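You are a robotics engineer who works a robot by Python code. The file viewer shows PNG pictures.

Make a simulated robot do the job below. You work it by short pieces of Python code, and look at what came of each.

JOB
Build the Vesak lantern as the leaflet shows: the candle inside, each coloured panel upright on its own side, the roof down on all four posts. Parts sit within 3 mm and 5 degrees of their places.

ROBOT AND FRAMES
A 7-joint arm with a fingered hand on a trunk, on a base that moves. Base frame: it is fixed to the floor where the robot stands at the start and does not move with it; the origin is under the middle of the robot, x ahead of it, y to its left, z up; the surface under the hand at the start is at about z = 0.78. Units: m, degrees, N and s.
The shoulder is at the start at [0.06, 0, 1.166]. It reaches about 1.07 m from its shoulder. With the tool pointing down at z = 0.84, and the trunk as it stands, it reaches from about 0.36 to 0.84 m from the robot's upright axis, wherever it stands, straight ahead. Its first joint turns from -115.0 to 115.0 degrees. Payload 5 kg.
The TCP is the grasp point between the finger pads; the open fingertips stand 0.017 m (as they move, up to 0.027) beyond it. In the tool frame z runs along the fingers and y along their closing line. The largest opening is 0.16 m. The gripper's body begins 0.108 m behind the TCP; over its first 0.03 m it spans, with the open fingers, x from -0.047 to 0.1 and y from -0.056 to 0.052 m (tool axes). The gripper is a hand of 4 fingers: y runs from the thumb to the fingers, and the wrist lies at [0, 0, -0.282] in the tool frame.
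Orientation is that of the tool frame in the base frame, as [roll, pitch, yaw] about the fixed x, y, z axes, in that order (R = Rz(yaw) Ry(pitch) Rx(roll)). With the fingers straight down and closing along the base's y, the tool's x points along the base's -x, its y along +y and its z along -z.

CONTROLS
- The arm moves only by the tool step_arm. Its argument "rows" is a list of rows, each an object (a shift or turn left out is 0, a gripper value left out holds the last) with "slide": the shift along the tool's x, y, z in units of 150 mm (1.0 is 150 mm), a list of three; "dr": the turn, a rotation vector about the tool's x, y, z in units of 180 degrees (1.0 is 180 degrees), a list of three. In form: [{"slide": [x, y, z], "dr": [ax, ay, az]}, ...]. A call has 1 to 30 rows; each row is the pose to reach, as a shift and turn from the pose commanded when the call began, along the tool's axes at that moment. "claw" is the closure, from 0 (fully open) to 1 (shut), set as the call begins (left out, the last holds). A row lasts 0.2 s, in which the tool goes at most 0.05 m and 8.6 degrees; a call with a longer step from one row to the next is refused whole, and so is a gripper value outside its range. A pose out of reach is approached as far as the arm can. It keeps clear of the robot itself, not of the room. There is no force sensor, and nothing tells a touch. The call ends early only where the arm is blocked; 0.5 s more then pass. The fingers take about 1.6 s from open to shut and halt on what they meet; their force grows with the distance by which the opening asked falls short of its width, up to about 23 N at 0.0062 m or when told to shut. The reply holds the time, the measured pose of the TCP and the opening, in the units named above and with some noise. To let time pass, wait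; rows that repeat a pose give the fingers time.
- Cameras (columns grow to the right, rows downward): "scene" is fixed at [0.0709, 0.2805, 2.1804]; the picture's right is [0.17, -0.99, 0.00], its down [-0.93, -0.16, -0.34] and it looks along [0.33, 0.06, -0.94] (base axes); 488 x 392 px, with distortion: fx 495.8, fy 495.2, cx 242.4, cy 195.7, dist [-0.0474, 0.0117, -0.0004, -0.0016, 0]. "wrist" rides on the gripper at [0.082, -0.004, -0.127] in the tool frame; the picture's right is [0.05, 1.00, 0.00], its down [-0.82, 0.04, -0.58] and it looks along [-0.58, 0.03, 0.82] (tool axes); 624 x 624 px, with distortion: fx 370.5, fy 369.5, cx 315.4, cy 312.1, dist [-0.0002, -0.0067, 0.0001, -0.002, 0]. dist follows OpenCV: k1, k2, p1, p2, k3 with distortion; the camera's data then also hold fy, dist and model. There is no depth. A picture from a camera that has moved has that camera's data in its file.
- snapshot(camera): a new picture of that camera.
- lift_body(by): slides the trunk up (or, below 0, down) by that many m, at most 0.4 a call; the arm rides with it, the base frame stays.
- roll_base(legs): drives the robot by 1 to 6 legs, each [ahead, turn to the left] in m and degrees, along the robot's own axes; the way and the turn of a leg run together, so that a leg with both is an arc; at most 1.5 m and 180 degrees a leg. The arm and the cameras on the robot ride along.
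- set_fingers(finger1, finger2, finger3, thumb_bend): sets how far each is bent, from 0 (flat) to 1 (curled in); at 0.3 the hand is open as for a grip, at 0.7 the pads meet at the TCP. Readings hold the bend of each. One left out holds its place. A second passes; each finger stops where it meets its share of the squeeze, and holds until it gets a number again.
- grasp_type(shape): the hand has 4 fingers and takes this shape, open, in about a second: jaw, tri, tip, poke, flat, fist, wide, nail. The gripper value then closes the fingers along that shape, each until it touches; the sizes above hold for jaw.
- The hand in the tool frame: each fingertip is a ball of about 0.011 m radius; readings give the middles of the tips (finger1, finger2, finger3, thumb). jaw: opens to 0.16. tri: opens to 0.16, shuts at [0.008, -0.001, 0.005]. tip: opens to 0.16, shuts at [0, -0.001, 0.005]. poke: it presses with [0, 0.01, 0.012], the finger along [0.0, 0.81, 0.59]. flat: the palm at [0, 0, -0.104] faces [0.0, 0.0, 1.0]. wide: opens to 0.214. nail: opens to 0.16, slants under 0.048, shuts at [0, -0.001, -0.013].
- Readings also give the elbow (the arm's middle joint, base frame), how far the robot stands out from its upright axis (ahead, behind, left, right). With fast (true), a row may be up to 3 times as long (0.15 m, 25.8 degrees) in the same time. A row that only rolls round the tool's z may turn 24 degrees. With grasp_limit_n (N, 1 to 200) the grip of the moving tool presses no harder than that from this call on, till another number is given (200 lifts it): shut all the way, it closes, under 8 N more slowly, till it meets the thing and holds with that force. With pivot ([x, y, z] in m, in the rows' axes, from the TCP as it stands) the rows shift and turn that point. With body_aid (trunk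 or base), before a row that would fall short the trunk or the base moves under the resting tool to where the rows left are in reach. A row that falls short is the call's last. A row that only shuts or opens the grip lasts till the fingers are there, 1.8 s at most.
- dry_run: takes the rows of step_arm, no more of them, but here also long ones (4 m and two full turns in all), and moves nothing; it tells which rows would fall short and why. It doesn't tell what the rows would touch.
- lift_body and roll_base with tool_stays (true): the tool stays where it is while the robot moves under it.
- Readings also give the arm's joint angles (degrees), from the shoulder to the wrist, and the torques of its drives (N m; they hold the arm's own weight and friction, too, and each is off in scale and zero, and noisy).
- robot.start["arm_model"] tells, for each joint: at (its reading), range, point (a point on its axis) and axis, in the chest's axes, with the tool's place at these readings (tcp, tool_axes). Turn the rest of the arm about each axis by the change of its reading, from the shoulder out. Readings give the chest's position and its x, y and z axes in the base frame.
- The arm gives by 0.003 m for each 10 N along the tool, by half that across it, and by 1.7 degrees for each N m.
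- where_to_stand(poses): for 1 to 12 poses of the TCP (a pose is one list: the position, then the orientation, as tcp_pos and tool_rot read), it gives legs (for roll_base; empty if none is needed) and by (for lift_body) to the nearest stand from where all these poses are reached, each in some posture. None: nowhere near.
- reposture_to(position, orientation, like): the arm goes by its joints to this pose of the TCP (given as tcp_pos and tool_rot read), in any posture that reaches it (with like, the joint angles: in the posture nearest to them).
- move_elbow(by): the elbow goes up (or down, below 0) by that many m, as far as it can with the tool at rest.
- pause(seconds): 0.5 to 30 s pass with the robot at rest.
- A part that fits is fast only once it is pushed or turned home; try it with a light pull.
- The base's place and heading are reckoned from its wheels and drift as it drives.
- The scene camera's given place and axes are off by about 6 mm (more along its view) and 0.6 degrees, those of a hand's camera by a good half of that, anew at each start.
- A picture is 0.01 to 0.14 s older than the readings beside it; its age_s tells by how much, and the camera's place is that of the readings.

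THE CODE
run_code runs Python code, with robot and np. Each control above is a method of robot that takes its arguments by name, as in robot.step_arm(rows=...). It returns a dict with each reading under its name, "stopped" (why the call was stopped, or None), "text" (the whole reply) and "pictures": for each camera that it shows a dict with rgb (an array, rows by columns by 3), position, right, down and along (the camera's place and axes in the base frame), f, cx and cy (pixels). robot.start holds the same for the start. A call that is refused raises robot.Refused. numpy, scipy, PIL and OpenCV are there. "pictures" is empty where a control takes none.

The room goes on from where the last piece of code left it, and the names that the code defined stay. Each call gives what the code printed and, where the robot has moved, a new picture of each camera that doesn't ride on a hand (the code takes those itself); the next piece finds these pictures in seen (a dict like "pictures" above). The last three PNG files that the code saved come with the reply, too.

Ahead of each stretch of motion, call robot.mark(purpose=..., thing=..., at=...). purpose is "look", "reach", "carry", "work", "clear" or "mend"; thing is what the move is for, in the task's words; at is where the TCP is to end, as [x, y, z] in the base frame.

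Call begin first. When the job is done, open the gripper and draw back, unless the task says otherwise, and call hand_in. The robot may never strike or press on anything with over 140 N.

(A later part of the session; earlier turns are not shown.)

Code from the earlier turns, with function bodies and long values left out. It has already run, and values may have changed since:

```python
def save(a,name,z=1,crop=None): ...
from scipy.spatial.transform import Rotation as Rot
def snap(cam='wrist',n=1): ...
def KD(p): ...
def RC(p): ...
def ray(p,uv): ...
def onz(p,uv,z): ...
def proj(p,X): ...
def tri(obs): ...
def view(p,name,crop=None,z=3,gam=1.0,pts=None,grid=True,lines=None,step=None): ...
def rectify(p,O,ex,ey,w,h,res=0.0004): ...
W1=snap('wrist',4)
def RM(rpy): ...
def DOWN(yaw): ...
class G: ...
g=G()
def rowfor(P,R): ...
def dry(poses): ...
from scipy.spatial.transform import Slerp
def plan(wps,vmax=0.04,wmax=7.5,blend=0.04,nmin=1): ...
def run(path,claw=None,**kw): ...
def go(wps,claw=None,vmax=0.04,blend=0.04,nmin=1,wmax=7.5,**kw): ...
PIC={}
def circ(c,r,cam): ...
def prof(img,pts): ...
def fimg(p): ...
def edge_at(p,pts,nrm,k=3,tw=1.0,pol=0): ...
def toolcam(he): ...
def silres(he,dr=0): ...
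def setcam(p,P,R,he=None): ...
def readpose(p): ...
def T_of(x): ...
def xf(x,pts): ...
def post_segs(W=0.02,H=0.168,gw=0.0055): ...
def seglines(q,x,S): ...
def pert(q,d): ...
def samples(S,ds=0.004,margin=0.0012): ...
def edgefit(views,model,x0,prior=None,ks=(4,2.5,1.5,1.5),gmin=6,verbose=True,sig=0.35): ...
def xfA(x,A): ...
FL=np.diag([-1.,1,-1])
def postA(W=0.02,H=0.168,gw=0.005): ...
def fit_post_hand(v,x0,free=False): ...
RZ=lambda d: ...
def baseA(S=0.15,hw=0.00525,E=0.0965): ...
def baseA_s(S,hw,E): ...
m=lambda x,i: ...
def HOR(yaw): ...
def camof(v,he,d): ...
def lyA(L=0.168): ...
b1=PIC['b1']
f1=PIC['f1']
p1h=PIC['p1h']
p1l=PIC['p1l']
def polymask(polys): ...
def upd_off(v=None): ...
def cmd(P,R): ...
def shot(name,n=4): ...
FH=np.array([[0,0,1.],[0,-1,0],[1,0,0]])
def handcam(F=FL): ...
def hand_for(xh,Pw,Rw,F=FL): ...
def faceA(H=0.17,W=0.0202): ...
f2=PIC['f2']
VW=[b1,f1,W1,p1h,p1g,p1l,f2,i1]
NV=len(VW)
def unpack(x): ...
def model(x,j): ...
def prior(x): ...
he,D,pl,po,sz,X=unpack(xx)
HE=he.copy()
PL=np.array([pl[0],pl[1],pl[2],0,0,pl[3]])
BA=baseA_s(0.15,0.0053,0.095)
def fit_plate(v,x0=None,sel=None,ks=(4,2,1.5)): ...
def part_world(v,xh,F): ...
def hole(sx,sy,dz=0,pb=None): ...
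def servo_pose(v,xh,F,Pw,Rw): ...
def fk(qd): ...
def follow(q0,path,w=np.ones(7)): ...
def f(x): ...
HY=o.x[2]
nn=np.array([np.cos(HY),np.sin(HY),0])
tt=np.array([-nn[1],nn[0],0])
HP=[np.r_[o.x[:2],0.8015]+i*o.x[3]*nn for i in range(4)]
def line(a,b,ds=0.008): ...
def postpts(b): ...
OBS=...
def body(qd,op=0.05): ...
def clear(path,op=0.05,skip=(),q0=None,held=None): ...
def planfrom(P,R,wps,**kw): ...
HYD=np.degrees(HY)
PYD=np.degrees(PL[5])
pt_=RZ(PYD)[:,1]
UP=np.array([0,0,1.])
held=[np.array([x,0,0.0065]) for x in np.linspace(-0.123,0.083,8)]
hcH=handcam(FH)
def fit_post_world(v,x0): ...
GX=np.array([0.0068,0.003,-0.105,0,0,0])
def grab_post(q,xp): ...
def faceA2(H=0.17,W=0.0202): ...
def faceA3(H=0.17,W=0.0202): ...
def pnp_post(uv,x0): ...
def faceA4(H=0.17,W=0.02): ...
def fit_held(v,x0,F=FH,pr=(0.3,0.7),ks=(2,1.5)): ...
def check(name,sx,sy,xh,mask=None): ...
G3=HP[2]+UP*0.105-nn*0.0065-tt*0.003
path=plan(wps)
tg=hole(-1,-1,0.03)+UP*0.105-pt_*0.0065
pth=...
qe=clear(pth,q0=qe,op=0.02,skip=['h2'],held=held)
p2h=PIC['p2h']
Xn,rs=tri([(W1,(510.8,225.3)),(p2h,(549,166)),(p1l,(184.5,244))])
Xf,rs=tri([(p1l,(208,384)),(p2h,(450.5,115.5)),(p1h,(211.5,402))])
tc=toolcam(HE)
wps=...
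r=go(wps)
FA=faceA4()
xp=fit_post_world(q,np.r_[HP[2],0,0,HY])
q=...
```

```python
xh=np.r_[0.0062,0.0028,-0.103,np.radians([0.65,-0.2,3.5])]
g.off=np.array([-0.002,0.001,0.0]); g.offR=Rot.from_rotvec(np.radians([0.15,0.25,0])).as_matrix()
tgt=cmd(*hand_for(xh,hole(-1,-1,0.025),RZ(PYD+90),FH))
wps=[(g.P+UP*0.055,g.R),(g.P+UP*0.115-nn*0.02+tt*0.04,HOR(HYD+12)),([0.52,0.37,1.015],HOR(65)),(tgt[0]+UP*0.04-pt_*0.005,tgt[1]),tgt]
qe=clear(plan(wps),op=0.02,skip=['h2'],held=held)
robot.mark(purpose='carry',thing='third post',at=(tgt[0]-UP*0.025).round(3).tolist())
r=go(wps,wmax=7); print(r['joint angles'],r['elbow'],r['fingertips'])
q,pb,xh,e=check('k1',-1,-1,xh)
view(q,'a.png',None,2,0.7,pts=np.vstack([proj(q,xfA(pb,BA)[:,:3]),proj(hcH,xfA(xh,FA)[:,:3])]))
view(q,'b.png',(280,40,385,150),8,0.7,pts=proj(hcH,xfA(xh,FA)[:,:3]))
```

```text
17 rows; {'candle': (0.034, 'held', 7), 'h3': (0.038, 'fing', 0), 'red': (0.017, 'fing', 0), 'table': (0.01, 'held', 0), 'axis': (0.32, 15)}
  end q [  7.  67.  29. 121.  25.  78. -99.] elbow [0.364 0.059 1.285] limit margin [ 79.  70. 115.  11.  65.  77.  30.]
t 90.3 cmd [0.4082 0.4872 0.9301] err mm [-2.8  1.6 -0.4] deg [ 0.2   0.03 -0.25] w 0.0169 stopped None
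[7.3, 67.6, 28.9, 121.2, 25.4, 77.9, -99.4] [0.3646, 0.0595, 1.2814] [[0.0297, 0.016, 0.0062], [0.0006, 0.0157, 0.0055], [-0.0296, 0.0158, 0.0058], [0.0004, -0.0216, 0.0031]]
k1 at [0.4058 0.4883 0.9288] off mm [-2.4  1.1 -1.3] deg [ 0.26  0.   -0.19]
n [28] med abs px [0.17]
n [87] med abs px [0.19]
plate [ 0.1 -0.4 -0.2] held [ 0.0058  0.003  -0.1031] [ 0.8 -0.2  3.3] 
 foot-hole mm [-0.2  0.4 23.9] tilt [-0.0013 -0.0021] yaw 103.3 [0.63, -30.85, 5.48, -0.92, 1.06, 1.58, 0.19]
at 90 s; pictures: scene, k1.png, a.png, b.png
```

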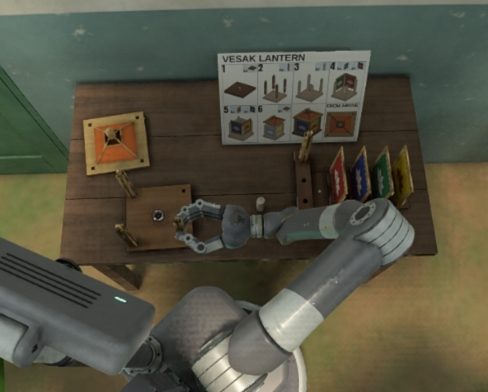

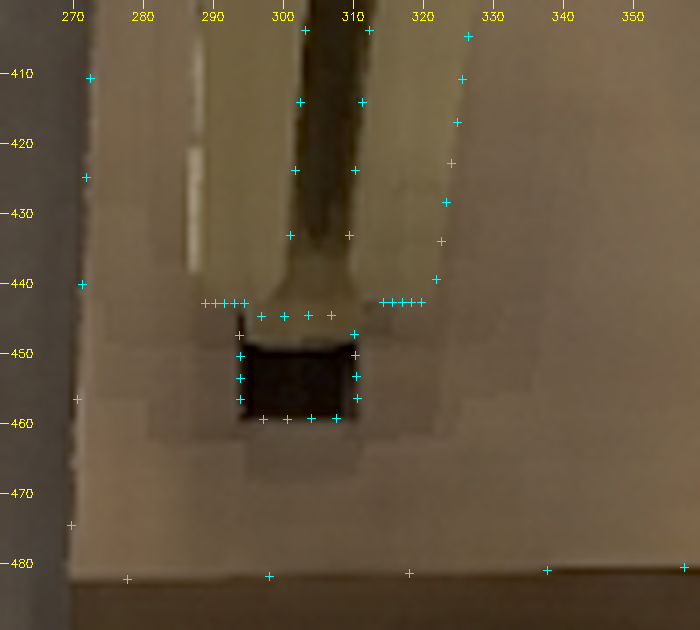

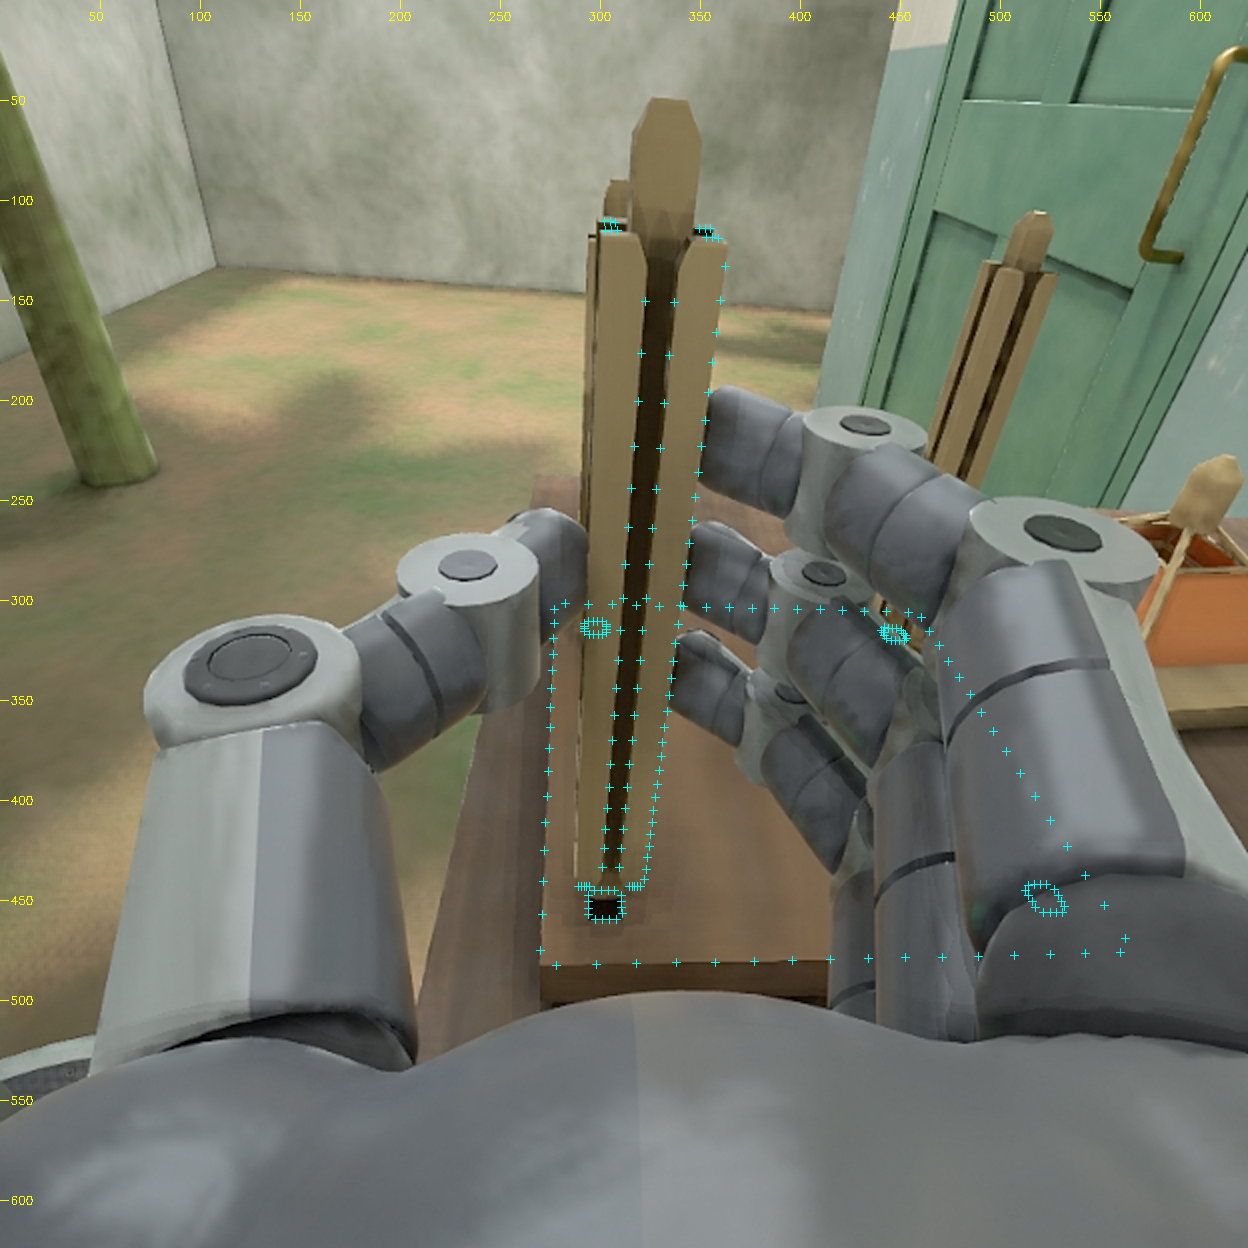

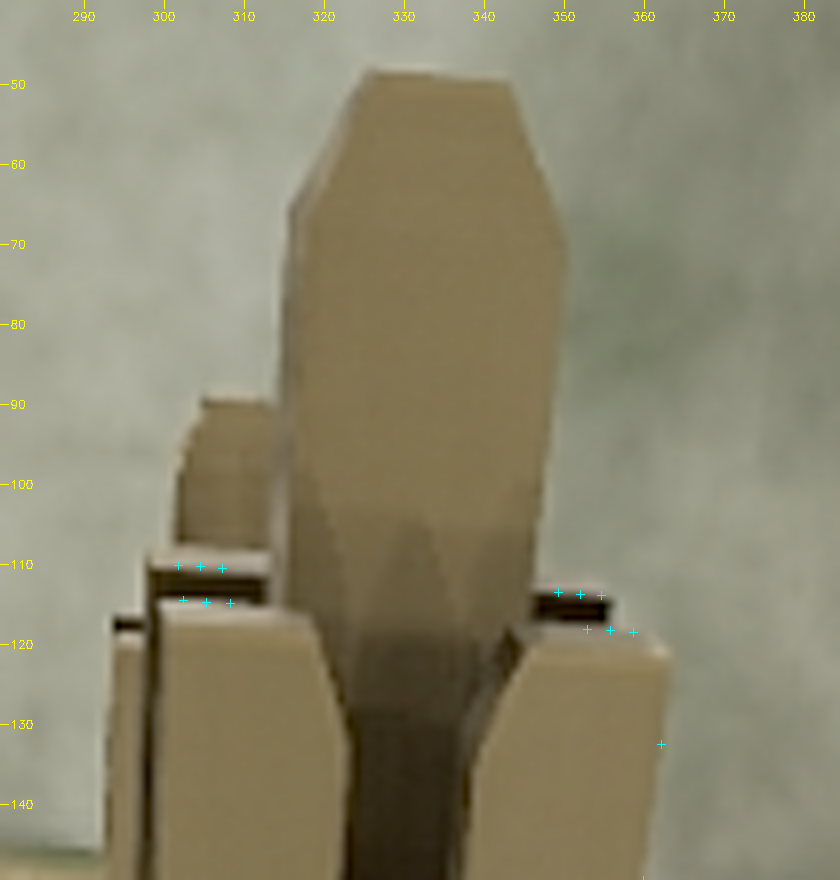

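```python
d=-0.7*e*[1,1,0]
r=go([(g.P+d-UP*(e[2]+0.003),g.R)],vmax=0.007)
q,pb,xh,e=check('k2',-1,-1,xh)
del OBS['h2']; OBS['NR']=postpts(hole(-1,-1))
G4=HP[3]+UP*0.105-nn*0.0065-tt*0.003
g.off=np.array([-0.003,0.0017,-0.001]); g.offR=Rot.from_rotvec(np.radians([0.0,0.25,0])).as_matrix()
wps=[(g.P-pt_*0.042+UP*0.05,g.R),([0.51,0.37,0.975],HOR(65)),([0.61,0.26,0.965],HOR(25)),cmd(G4-nn*0.052+UP*0.03+tt*0.012,HOR(HYD)),cmd(G4-nn*0.045+tt*0.001,HOR(HYD))]
path=plan(wps); qe=clear(path,op=0.045)
pth=planfrom(*path[-1],[(G4,HOR(HYD))]); qe=clear(pth,q0=qe,op=0.04)
tg=hole(1,-1,0.025)+UP*0.105-pt_*0.0065
pth=planfrom(G4,HOR(HYD),[(G4+UP*0.05,HOR(HYD)),(G4+UP*0.075-nn*0.02+tt*0.05,HOR(HYD+14)),([0.61,0.40,0.985],HOR(65)),(tg+UP*0.035-pt_*0.005,HOR(PYD+87)),(tg,HOR(PYD+87)),(tg-UP*0.028,HOR(PYD+87))]); qe=clear(pth,q0=qe,op=0.02,skip=['h3'],held=held)
```

```text
t 91.6 cmd [0.4083 0.4869 0.9032] err mm [-2.6  2.2  1.3] deg [ 0.24  0.12 -0.25] w 0.0159 stopped None
k2 at [0.4067 0.4889 0.9044] off mm [-1.6  2.   1.2] deg [ 0.24  0.15 -0.24]
n [17] med abs px [0.14]
n [84] med abs px [0.21]
plate [-0.   0.1  0. ] held [ 0.0054  0.0033 -0.1027] [ 0.9 -0.2  3.3] 
 foot-hole mm [ 0.2  0.  -0.3] tilt [ 0.0017 -0.0004] yaw 103.3 [1.18, -30.89, 4.07, -1.2, 0.36, 0.4, 0.01]
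17 rows; {'candle': (0.042, 'body', 0), 'h3': (0.022, 'fing', 16), 'red': (0.012, 'fing', 16), 'NR': (0.001, 'fing', 0), 'axis': (0.314, 1)}
  end q [  31.   74.   33.  125.   98.   82. -142.] elbow [ 0.252 -0.044  1.238] limit margin [ 80.  78. 113.  13.  64.  80.  29.]
3 rows; {'h3': (-0.0, 'fing', 1), 'red': (0.013, 'fing', 0), 'axis': (0.359, 0)}
  end q [  27.   75.   34.  120.  103.   80. -140.] elbow [ 0.279 -0.029  1.235] limit margin [ 82.  80. 113.  23.  61.  82.  30.]
17 rows; {'candle': (0.015, 'wrist', 16), 'red': (0.019, 'fing', 0), 'leaflet': (0.052, 'held', 0), 'table': (-0.003, 'held', 16), 'axis': (0.366, 2)}
  end q [ -3.  77.  33.  95.  23.  85. -86.] elbow [0.416 0.11  1.224] limit margin [ 83.  78. 110.  21.  58.  79.  32.]
at 92 s; pictures: scene, k2.png
```

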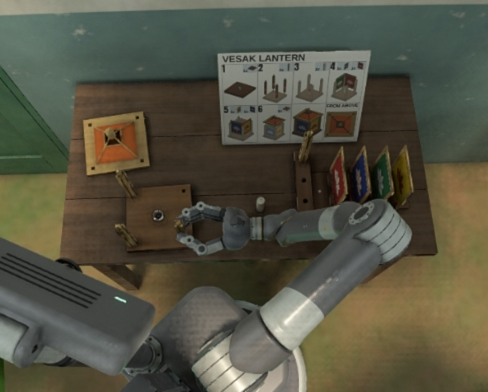

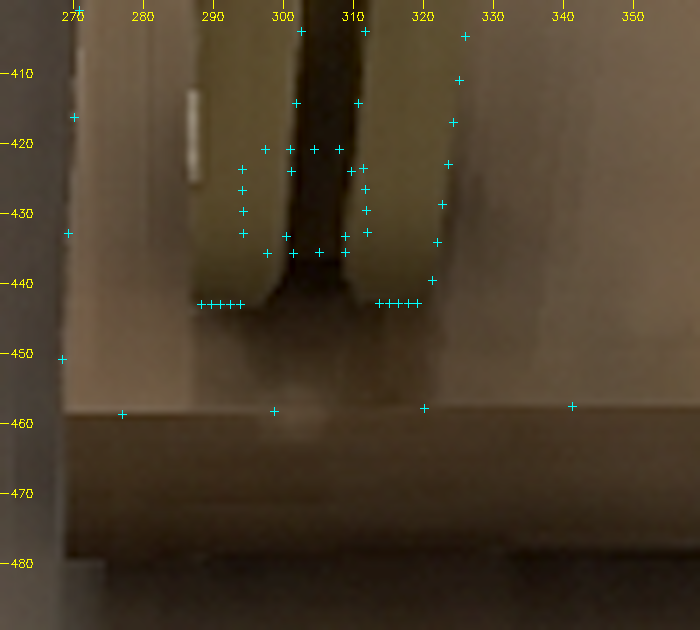

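```python
robot.mark(purpose='clear',thing='third post',at=(g.P-pt_*0.042+UP*0.05).round(3).tolist())
r=run([(g.P+UP*0.0015,g.R)]*3,claw=0.72); print(r['fingertips'])
G4=HP[3]+UP*0.115-nn*0.0065-tt*0.003; GX=np.array([0.0066,0.003,-0.116,0,0,0])
robot.mark(purpose='reach',thing='fourth post',at=G4.round(3).tolist())
wps=[(g.P-pt_*0.042+UP*0.05,g.R),([0.51,0.37,0.975],HOR(65)),([0.61,0.26,0.97],HOR(25)),cmd(G4-nn*0.052+UP*0.03+tt*0.012,HOR(HYD)),cmd(G4-nn*0.045+tt*0.001,HOR(HYD))]
r=go(wps); print(r['joint angles'],r['elbow'])
q=shot('p4h',2)
xp=fit_post_world(q,np.r_[HP[3],0,0,HY]); print(xp[:3]-HP[3],np.degrees(xp[3:]))
view(q,'a.png',None,1.6,0.7,pts=proj(q,xfA(xp,FA)[:,:3]))
if np.linalg.norm(xp[:3]-HP[3])<0.003:
    grab_post(q,xp); q=shot('p4c',1)
    xh=fit_held(q,np.r_[0.0062,0.003,0.8018-q['Pt'][2],0.01,0,0.05],ks=(4,2,1.5),pr=(0.4,2)); print(xh[:3],np.degrees(xh[3:]))
    view(q,'b.png',(240,60,420,480),3,0.7,pts=proj(hcH,xfA(xh,FA)[:,:3]))
```

```text
t 92.6 cmd [0.4083 0.4869 0.9047] err mm [-1.8  2.2 -0.9] deg [ 0.01  0.05 -0.15] w 0.0409 stopped None
[[0.03, 0.0295, 0.0059], [0.0002, 0.0309, 0.0075], [-0.0298, 0.0296, 0.0062], [-0.0006, -0.0341, 0.0035]]
t 96.5 cmd [0.6577 0.1808 0.9175] err mm [-2.5  0.6 -1.2] deg [-0.04  0.05  0.09] w 0.0447 stopped None
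[31.1, 73.1, 32.5, 125.5, 98.5, 82.3, -141.7] [0.2483, -0.0415, 1.2456]
p4h at [0.6554 0.181  0.9162] off mm [-2.3  0.2 -1.3] deg [-0.01  0.09  0.15]
n [89] med abs px [0.14]
[ 0.0002 -0.0004 -0.0007] [ 0.1225  0.0813 10.8265]
t 97.8 cmd [0.7015 0.1894 0.918 ] err mm [-1.5  1.2  0.2] deg [-0.12  0.14 -0.16] w 0.0427 stopped None
t 100.2 cmd [0.7015 0.1894 0.918 ] err mm [-1.6  1.4  0.2] deg [-0.19  0.33 -0.16] w 0.016 stopped None
[[0.0307, 0.0171, 0.0071], [0.0002, 0.0162, 0.0056], [-0.0302, 0.0159, 0.0064], [-0.0001, -0.0205, 0.0029]] [1.1, -31.74, 6.25, -2.9, -0.96, 0.86, 0.06]
p4c at [0.7007 0.1904 0.9175] off mm [-0.7  1.  -0.5] deg [-0.15  0.29 -0.08]
n [90] med abs px [0.12]
[ 0.0039  0.0014 -0.1164] [-0.333   0.3613  4.3706]
at 100 s; pictures: scene, a.png, b.png
```

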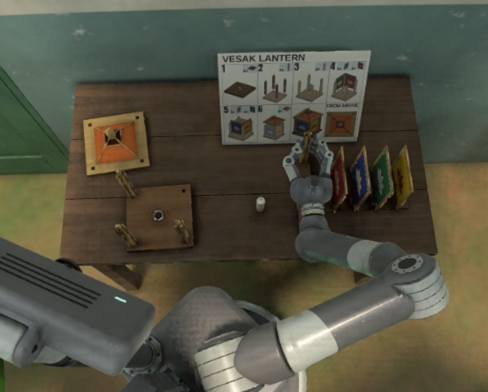

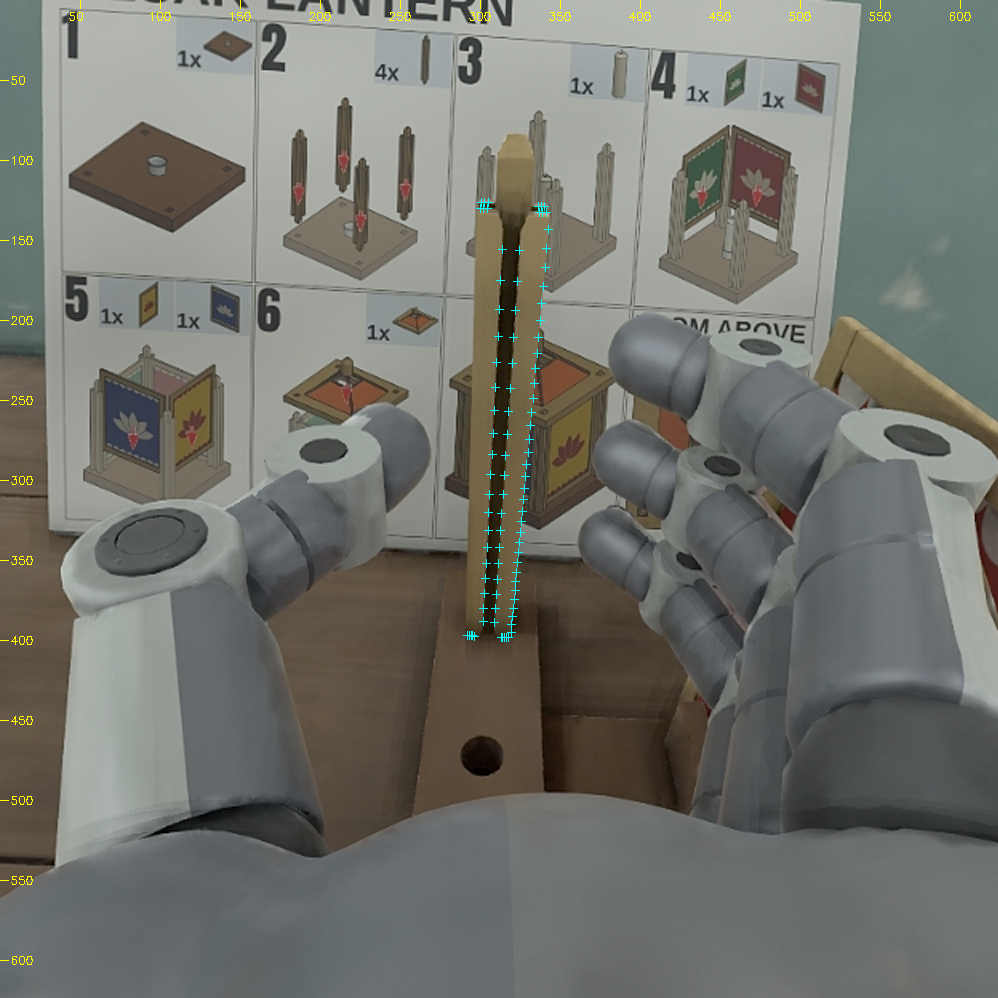

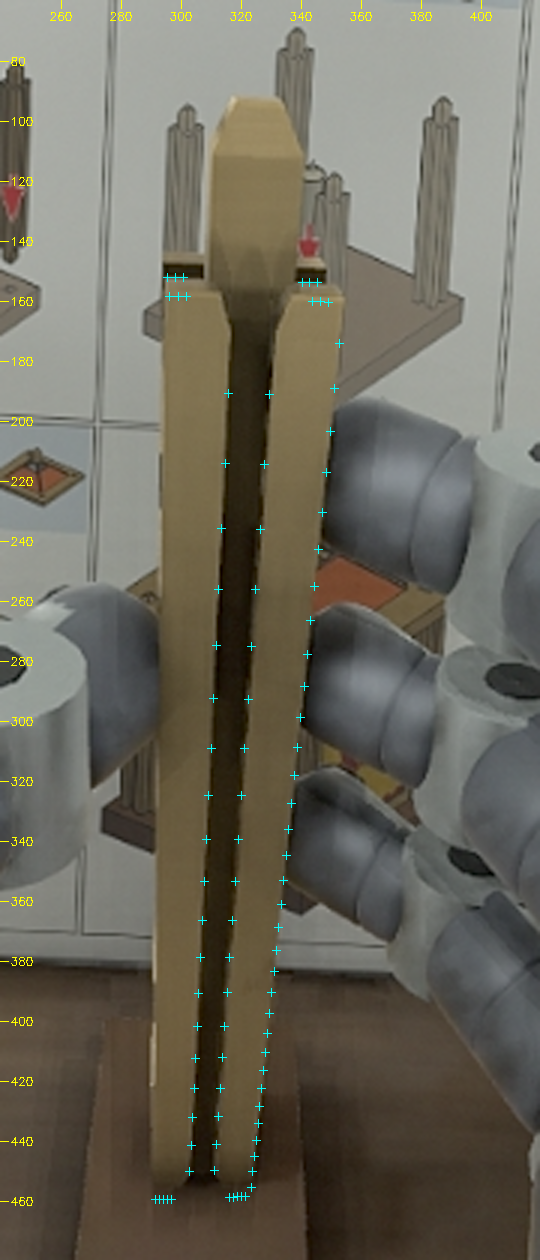

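```python
xh=fit_held(q,np.r_[0.006,0.0016,-0.1148,-0.004,0,0.06],ks=(2,1.5),pr=(0.3,1.5)); print(xh[:3],np.degrees(xh[3:]))
g.off=np.array([-0.002,0.001,-0.0005]); g.offR=Rot.from_rotvec(np.radians([0.15,0.15,-0.1])).as_matrix()
tgt=cmd(*hand_for(xh,hole(1,-1,0.025),RZ(PYD+90),FH))
wps=[(g.P+UP*0.05,g.R),(g.P+UP*0.075-nn*0.02+tt*0.05,HOR(HYD+14)),([0.61,0.40,0.995],HOR(65)),(tgt[0]+UP*0.035-pt_*0.005,tgt[1]),tgt]
held=[np.array([x,0,0.0065]) for x in np.linspace(-0.133,0.073,8)]
qe=clear(plan(wps),op=0.02,skip=['h3'],held=held)
robot.mark(purpose='carry',thing='fourth post',at=(tgt[0]-UP*0.025).round(3).tolist())
r=go(wps,wmax=7); print(r['joint angles'],r['elbow'],r['fingertips'])
MH4=polymask([[(60,380),(190,370),(212,540),(40,560)],[(284,0),(365,0),(328,459),(315,465),(296,465),(286,459)],[(0,530),(230,490),(624,490),(624,624),(0,624)],[(330,190),(624,190),(624,624),(410,624),(410,440),(330,350)]])
q,pb,xh,e=check('l1',1,-1,xh,MH4)
view(q,'a.png',None,2,0.7,pts=np.vstack([proj(q,xfA(pb,BA)[:,:3]),proj(hcH,xfA(xh,FA)[:,:3])]))
view(q,'b.png',(280,80,385,190),8,0.7,pts=proj(hcH,xfA(xh,FA)[:,:3]))
```

```text
n [89] med abs px [0.25]
[ 0.0067  0.001  -0.1148] [-0.3658 -0.1557  2.8097]
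17 rows; {'candle': (0.048, 'wrist', 16), 'red': (0.018, 'fing', 0), 'leaflet': (0.05, 'held', 0), 'table': (0.01, 'held', 0), 'axis': (0.369, 1)}
  end q [ -2.  72.  34.  97.  24.  85. -84.] elbow [0.408 0.109 1.257] limit margin [ 83.  78. 110.  20.  57.  78.  33.]
t 104.3 cmd [0.5541 0.5223 0.9424] err mm [-1.8  2.1 -0.1] deg [ 0.1  -0.07  0.06] w 0.0161 stopped None
[-1.9, 72.3, 35.1, 97.5, 23.5, 84.4, -83.3] [0.4083, 0.1035, 1.2535] [[0.0292, 0.0152, 0.0057], [0.0002, 0.0162, 0.0056], [-0.0302, 0.0159, 0.0064], [-0.0001, -0.0205, 0.0029]]
l1 at [0.5525 0.5242 0.943 ] off mm [-1.6  1.9  0.7] deg [ 0.1  -0.04  0.03]
n [24] med abs px [0.38]
n [92] med abs px [0.22]
plate [0.1 0.2 0.5] held [ 0.0054  0.0007 -0.1145] [-0.7  0.   3.5] 
 foot-hole mm [ 1.3 -0.5 25.9] tilt [-0.0092  0.0028] yaw 104.6 [1.63, -37.69, 7.63, -5.67, 1.92, 1.56, 0.01]
at 104 s; pictures: scene, l1.png, a.png, b.png
```

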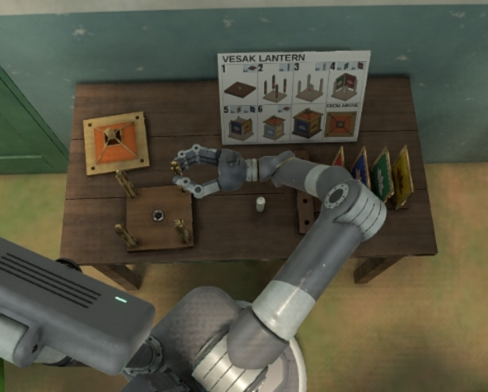

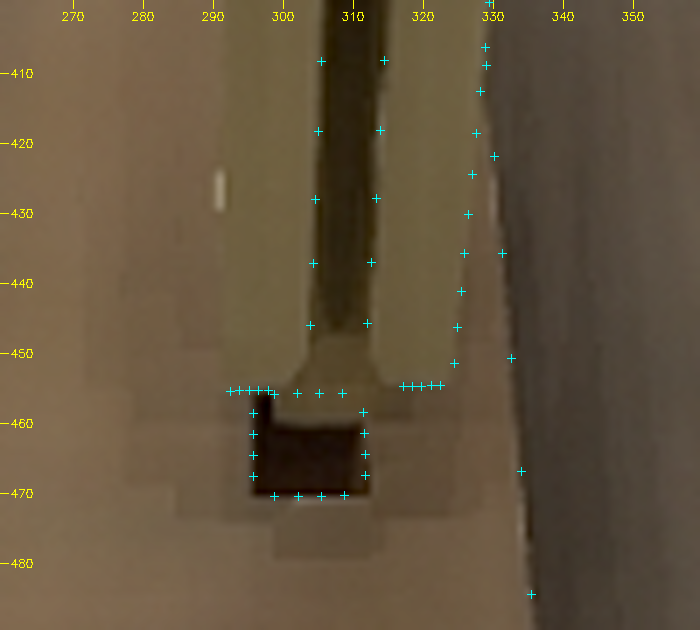

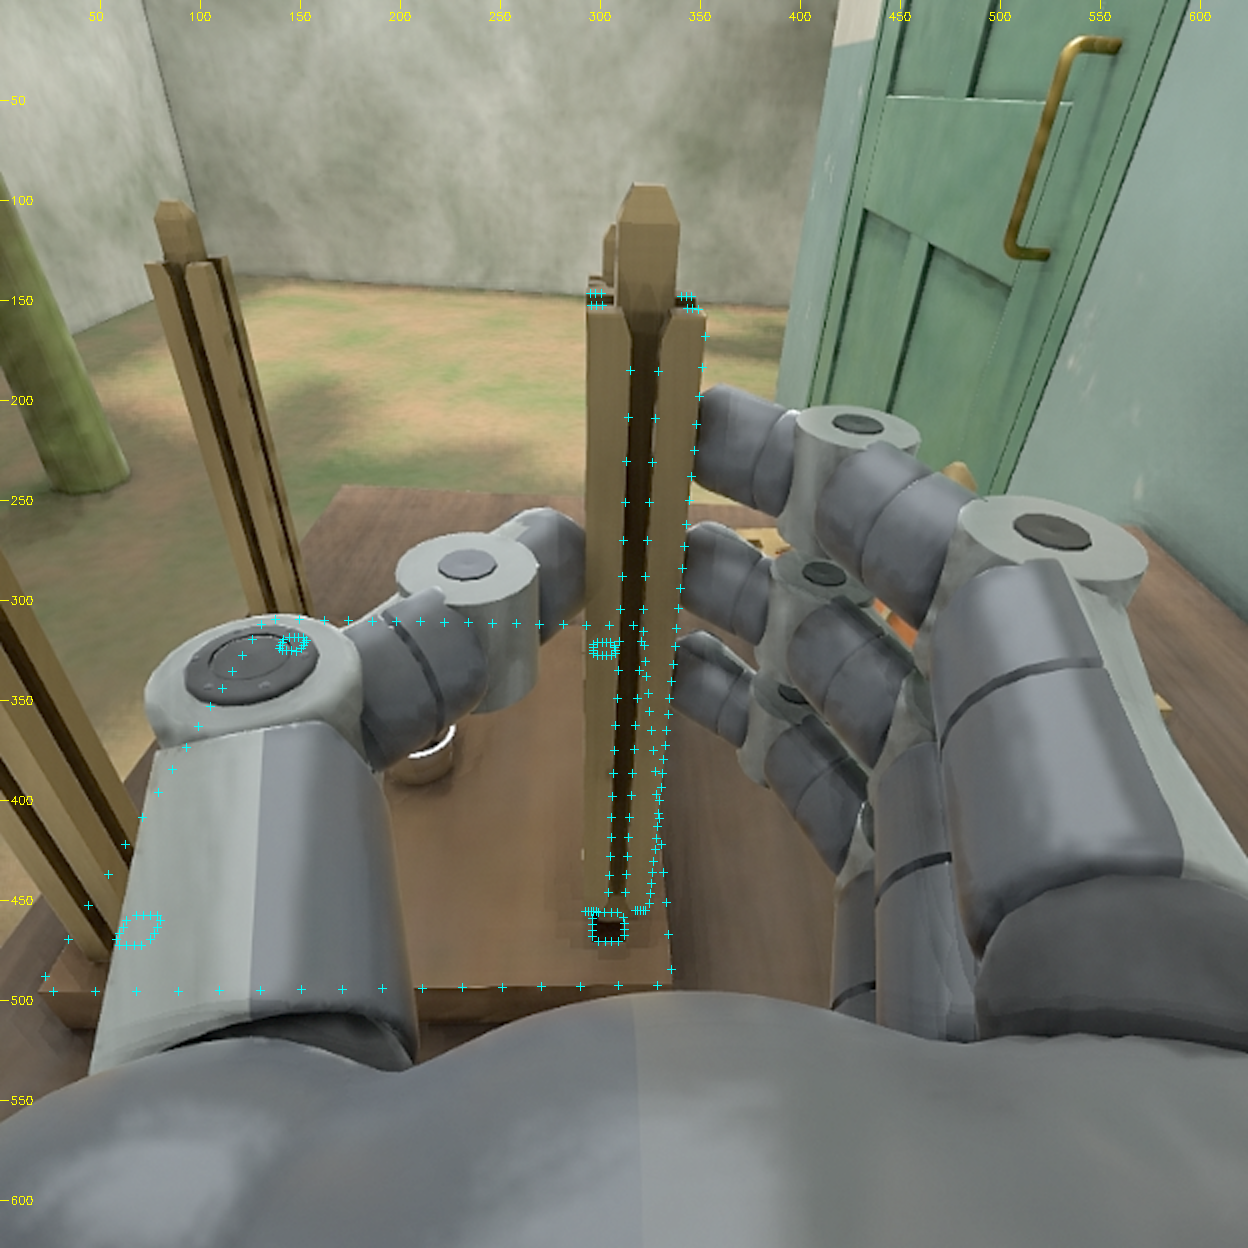

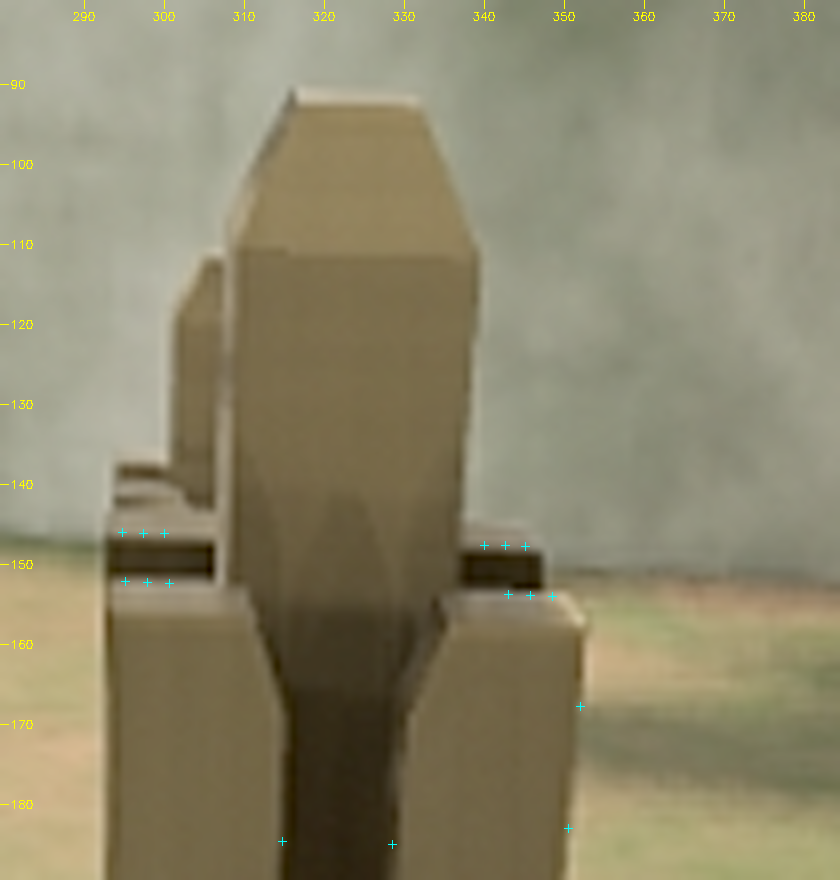

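```python
RW=RZ(PYD+90.3)
r=go([servo_pose(q,xh,FH,hole(1,-1,0.0195,pb),RW),servo_pose(q,xh,FH,hole(1,-1,-0.003,pb),RW)],vmax=0.006,blend=0.003)
q,pb,xh,e=check('l2',1,-1,xh,MH4)
del OBS['h3']; OBS['FR']=postpts(hole(1,-1))
```

```text
t 105.8 cmd [0.5539 0.5224 0.9134] err mm [-1.   1.4  3. ] deg [0.19 0.09 0.08] w 0.0161 stopped None
l2 at [0.5528 0.5239 0.9163] off mm [-1.   1.5  2.9] deg [0.23 0.12 0.05]
n [31] med abs px [0.28]
n [89] med abs px [0.19]
plate [-0.5  0.7 -0.5] held [ 0.0058  0.0009 -0.1143] [-0.6 -0.1  3.5] 
 foot-hole mm [ 0.4 -0.6  0.5] tilt [ 0.0048 -0.0042] yaw 104.1 [1.02, -35.33, 5.76, -5.12, 0.72, 0.15, 0.17]
at 106 s; pictures: scene, l2.png
```

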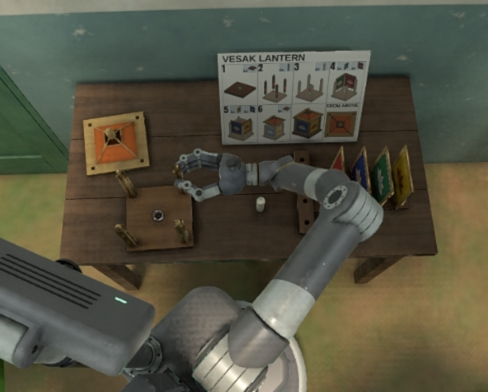

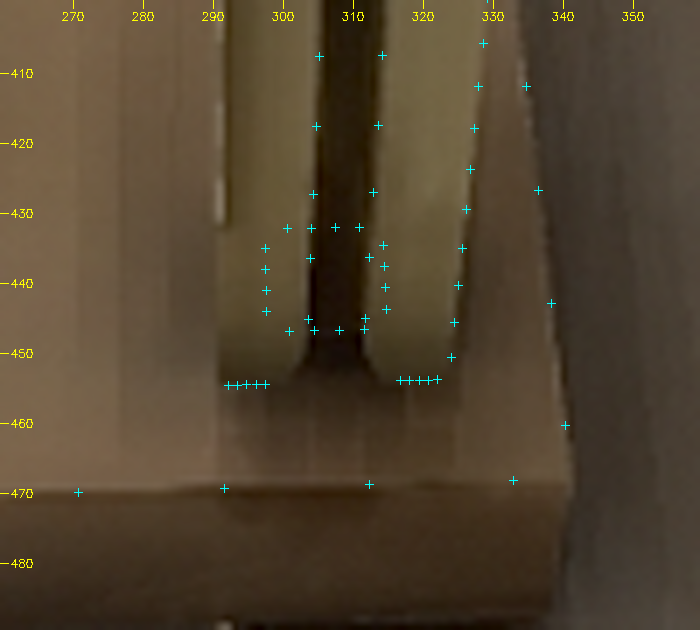

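```python
def circA(c,r,n=48,a0=0,a1=360):
    a=np.radians(np.linspace(a0,a1,n,endpoint=(a1-a0<360))); return np.c_[c[0]+r*np.cos(a),c[1]+r*np.sin(a),np.full(n,c[2]),-np.sin(a),np.cos(a),np.zeros(n)]
cs=[camof(VW[i],HE,D[i]) for i in range(NV)]
vv=[b1,f1,f2]; cc=[cs[0],cs[1],cs[6]]
for v in vv: v.pop('mask',None)
X,rs=tri([(cs[0],(367,190.7)),(cs[1],(398.5,115.5)),(cs[6],(424.5,131))]); print(X,rs)
xc=edgefit(vv,lambda x,i:(cc[i],circA(x,x[3])),np.r_[X,0.0135],ks=(3,2,1.5)); print('cup rim',xc,xc[:3]-PL[:3])
view(f2,'a.png',(365,65,485,195),8,0.8,pts=np.vstack([proj(cs[6],circA(xc,xc[3],24)[:,:3]),proj(cs[6],circA(xc,0.0122,24)[:,:3]),proj(cs[6],circA(xc-[0,0,xc[2]-0.804],0.0105,24)[:,:3])]))
vv=[b1,p1h,p1l]; cc=[cs[0],cs[3],cs[5]]
xk=edgefit(vv,lambda x,i:(cc[i],circA(x,x[3])),[0.5372,0.2981,0.8556,0.010],ks=(2,1.5)); print('candle top',xk)
for z in (0.778,0.781): print(z,onz(cs[0],[(77,165),(61,150)],z),np.linalg.norm(onz(cs[0],[(77,165),(61,150)],z)[:,:2]-xk[:2],axis=1))
view(b1,'b.png',(0,135,100,215),9,0.8,pts=np.vstack([proj(cs[0],circA(xk,xk[3],24)[:,:3]),proj(cs[0],circA([xk[0],xk[1],0.78],xk[3],24)[:,:3])]))
```

```text
[0.459  0.5848 0.8169] [array([-0.028 ,  0.0046]), array([-0.0199, -0.3909]), array([0.0186, 0.4812])]
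n [45, 35, 32] med abs px [0.26, 0.32, 0.46]
cup rim [0.4585 0.5852 0.8199 0.0139] [-0.0001  0.001   0.0179]
Traceback (most recent call last):
  File "code53", line 9, in <module>
    view(f2,'a.png',(365,65,485,195),8,0.8,pts=np.vstack([proj(cs[6],circA(xc,xc[3],24)[:,:3]),proj(cs[6],circA(xc,0.0122,24)[:,:3]),proj(cs[6],circA(xc-[0,0,xc[2]-0.804],0.0105,24)[:,:3])]))
                                                                                                                                                      ~~^~~~~~~~~~~~~~~~~~
ValueError: operands could not be broadcast together with shapes (4,) (3,)
at 106 s; pictures: none, as the robot has not moved
```

```python
view(f2,'a.png',(365,65,485,195),8,0.8,pts=np.vstack([proj(cs[6],circA(xc,xc[3],24)[:,:3]),proj(cs[6],circA(xc,0.0124,24)[:,:3]),proj(cs[6],circA([xc[0],xc[1],0.804],0.0106,24)[:,:3])]))
vv=[b1,p1h,p1l]; cc=[cs[0],cs[3],cs[5]]
xk=edgefit(vv,lambda x,i:(cc[i],circA(x,x[3])),[0.5372,0.2981,0.8556,0.010],ks=(2,1.5)); print('candle top',xk)
for z in (0.778,0.781): print(z,np.linalg.norm(onz(cs[0],[(77,165),(61,150)],z)[:,:2]-xk[:2],axis=1))
view(b1,'b.png',(0,135,100,215),9,0.8,pts=np.vstack([proj(cs[0],circA(xk,xk[3],24)[:,:3]),proj(cs[0],circA([xk[0],xk[1],0.78],xk[3],24)[:,:3])]))
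OBS['candle']=np.vstack([line([xk[0]+dx,xk[1]+dy,0.78],[xk[0]+dx,xk[1]+dy,0.865]) for dx,dy in ((.01,0),(-.01,0),(0,.01),(0,-.01))])
CG=np.array([xk[0],xk[1],0.845])
RD=DOWN(180+PYD); sl=Slerp([0,1],Rot.from_matrix([g.R,RD]))
wps=[(g.P-pt_*0.05+UP*0.025,g.R),([0.56,0.39,0.975],sl([0.45]).as_matrix()[0]),(CG+UP*0.10+pt_*0.01,sl([0.93]).as_matrix()[0]),(CG+UP*0.055,RD)]
path=plan(wps,wmax=8); qe=clear(path,op=0.045)
pth=planfrom(*path[-1],[(CG,RD),(CG+UP*0.06,RD),(hole(0,-1.6,0.11),RD),(hole(0,0,0.10),RD),(hole(0,0,0.066),RD)]); qe=clear(pth,q0=qe,op=0.03,skip=['candle'])
```

```text
n [46, 47, 48] med abs px [0.17, 0.16, 0.12]
candle top [0.5377 0.2976 0.8551 0.0109]
0.778 [0.0099 0.0107]
0.781 [0.0113 0.0113]
19 rows; {'candle': (0.021, 'fing', 18), 'red': (0.054, 'fore', 3), 'FR': (0.001, 'fing', 0), 'axis': (0.402, 18)}
  end q [ -8.  31.  32. 120. -39.  42. -91.] elbow [0.294 0.211 1.48 ] limit margin [104.  48. 110.  27. 125.  67.  71.]
14 rows; {'FL': (0.021, 'fing', 13), 'cup': (0.03, 'fing', 13), 'NL': (0.025, 'fing', 12), 'NR': (0.021, 'fing', 8), 'FR': (0.02, 'fing', 8), 'table': (0.059, 'fing', 1), 'axis': (0.366, 8)}
  end q [-47.  37.  31. 117. -43.  40. -49.] elbow [0.332 0.368 1.455] limit margin [ 65.  46. 113.  24. 121. 120.  82.]
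at 106 s; pictures: a.png, b.png
```

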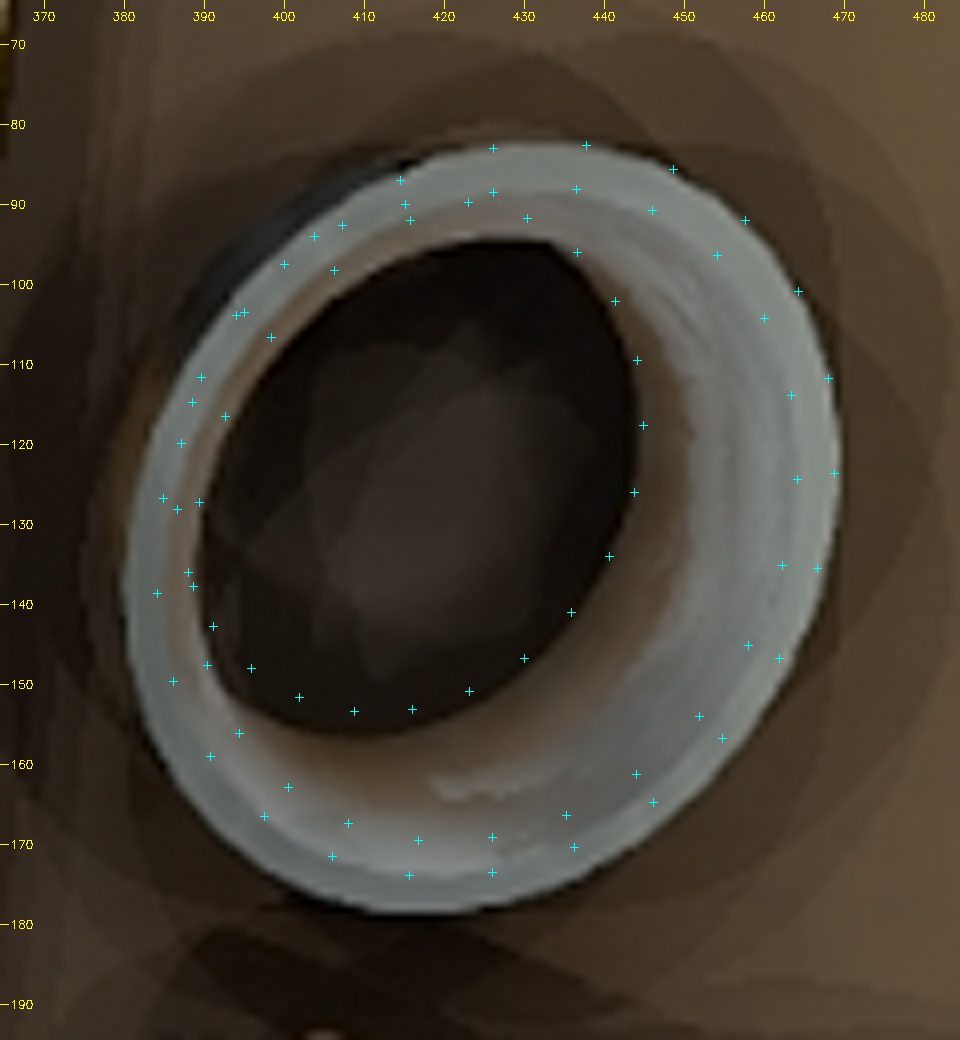

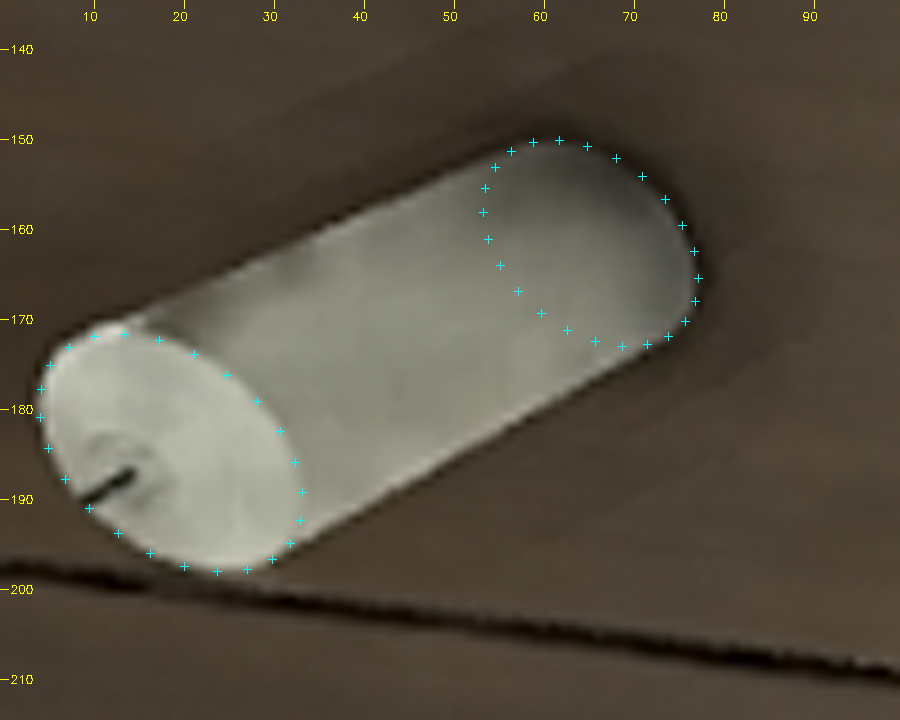

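```python
robot.mark(purpose='clear',thing='fourth post',at=(g.P-pt_*0.05+UP*0.025).round(3).tolist())
r=run([(g.P+UP*0.0025,g.R)]*3,claw=0.70); print(r['fingertips'])
robot.mark(purpose='reach',thing='candle',at=CG.round(3).tolist())
g.off=np.array([-0.0018,0.001,0.0]); g.offR=Rot.from_rotvec(np.radians([0.15,0.2,0])).as_matrix()
wps=[(g.P-pt_*0.05+UP*0.025,g.R),([0.56,0.39,0.975],sl([0.45]).as_matrix()[0]),(CG+UP*0.10+pt_*0.01,sl([0.93]).as_matrix()[0]),cmd(CG+UP*0.055,RD)]
r=go(wps,wmax=8); print(r['joint angles'],r['elbow'])
r=robot.grasp_type(shape='tip'); g.last=r
q=shot('c1',2)
xk2=edgefit([q],lambda x,i:(q,circA(x,0.0109)),xk[:3],ks=(5,2,1.5),prior=lambda x:np.array([(x[2]-0.8551)/0.0005])); print(xk2-xk[:3])
view(q,'a.png',None,1.6,0.7,pts=proj(q,circA(xk2,0.0109,16)[:,:3]))
```

```text
t 106.9 cmd [0.5539 0.5224 0.9159] err mm [ 0.1  2.1 -0.7] deg [ 0.17  0.09 -0.12] w 0.046 stopped None
[[0.0307, 0.033, 0.0072], [0.0005, 0.0328, 0.0069], [-0.03, 0.0318, 0.0055], [-0.0005, -0.0362, 0.0032]]
t 111.1 cmd [0.5395 0.2966 0.9   ] err mm [-2.4  2.6  0.3] deg [0.47 0.17 0.05] w 0.0481 stopped None
[-8.2, 31.3, 31.6, 120.5, -38.4, 40.9, -90.7] [0.2958, 0.2106, 1.4802]
c1 at [0.5368 0.2981 0.9002] off mm [-2.7  1.5  0.2] deg [0.37 0.18 0.04]
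n [46] med abs px [0.09]
[ 0.0003  0.0001 -0.0001]
at 112 s; pictures: scene, a.png
```

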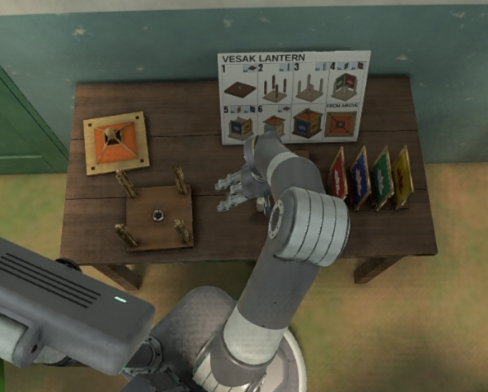

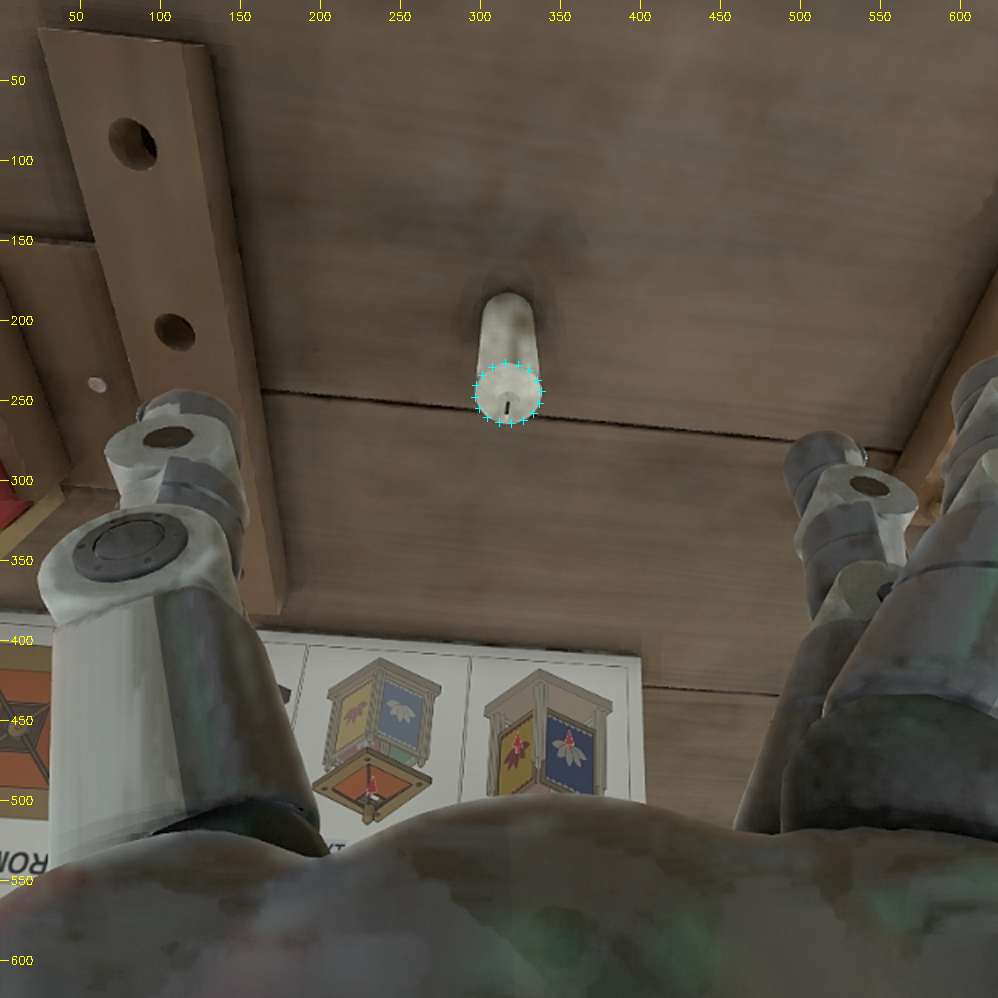

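```python
CG=np.array([xk2[0],xk2[1],0.843])+pt_*0.001
r=go([cmd(CG,RD)],vmax=0.012,claw=0.78)
q=shot('c2',1)
def candA(r=0.0109,H=0.075):
    A=[circA([0,0,H],r,40,20,340) if False else circA([0,0,H],r,40),circA([0,0,0.001],r,18,115,245)]
    for a in (97,263):
        c,s=np.cos(np.radians(a))*r,np.sin(np.radians(a))*r; A.append(samples([((c,s,0.003),(c,s,0.04))],0.003))
    return np.vstack(A)
CA=candA(); hcL=handcam(FL)
def fit_candle(v,x0,ks=(4,2,1.5),sz=0.0007):
    x0=np.array(x0); x=edgefit([v],lambda x,i:(hcL,xfA(np.r_[x,0],CA)),x0[:5],ks=ks,gmin=4,prior=lambda x:np.array([(x[2]-x0[2])/sz])); return np.r_[x,0]
xh=fit_candle(q,[0,-0.001,0.7801-q['Pt'][2],0,0,0]); print(xh[:3],np.degrees(xh[3:]),'at pinch',xf(xh,[0,0,0.058]),g.last['fingertips'])
view(q,'a.png',(230,170,410,360),5,0.7,pts=proj(hcL,xfA(xh,CA)[:,:3]))
```

```text
t 113.9 cmd [0.5405 0.2971 0.8428] err mm [-2.   1.6 -1.3] deg [0.16 0.23 0.09] w 0.0561 stopped None
c2 at [0.5386 0.2988 0.8414] off mm [-2.   1.7 -1.4] deg [0.08 0.24 0.02]
n [82] med abs px [0.08]
[-0.0016 -0.0007 -0.0611] [ 0.277  -0.1531  0.    ] at pinch [[-0.0018 -0.001  -0.0031]] [[0.03, 0.1256, -0.0156], [0.0001, 0.0297, 0.0057], [-0.0303, 0.1192, -0.0106], [0.0003, -0.0471, 0.0042]]
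at 114 s; pictures: scene, a.png
```

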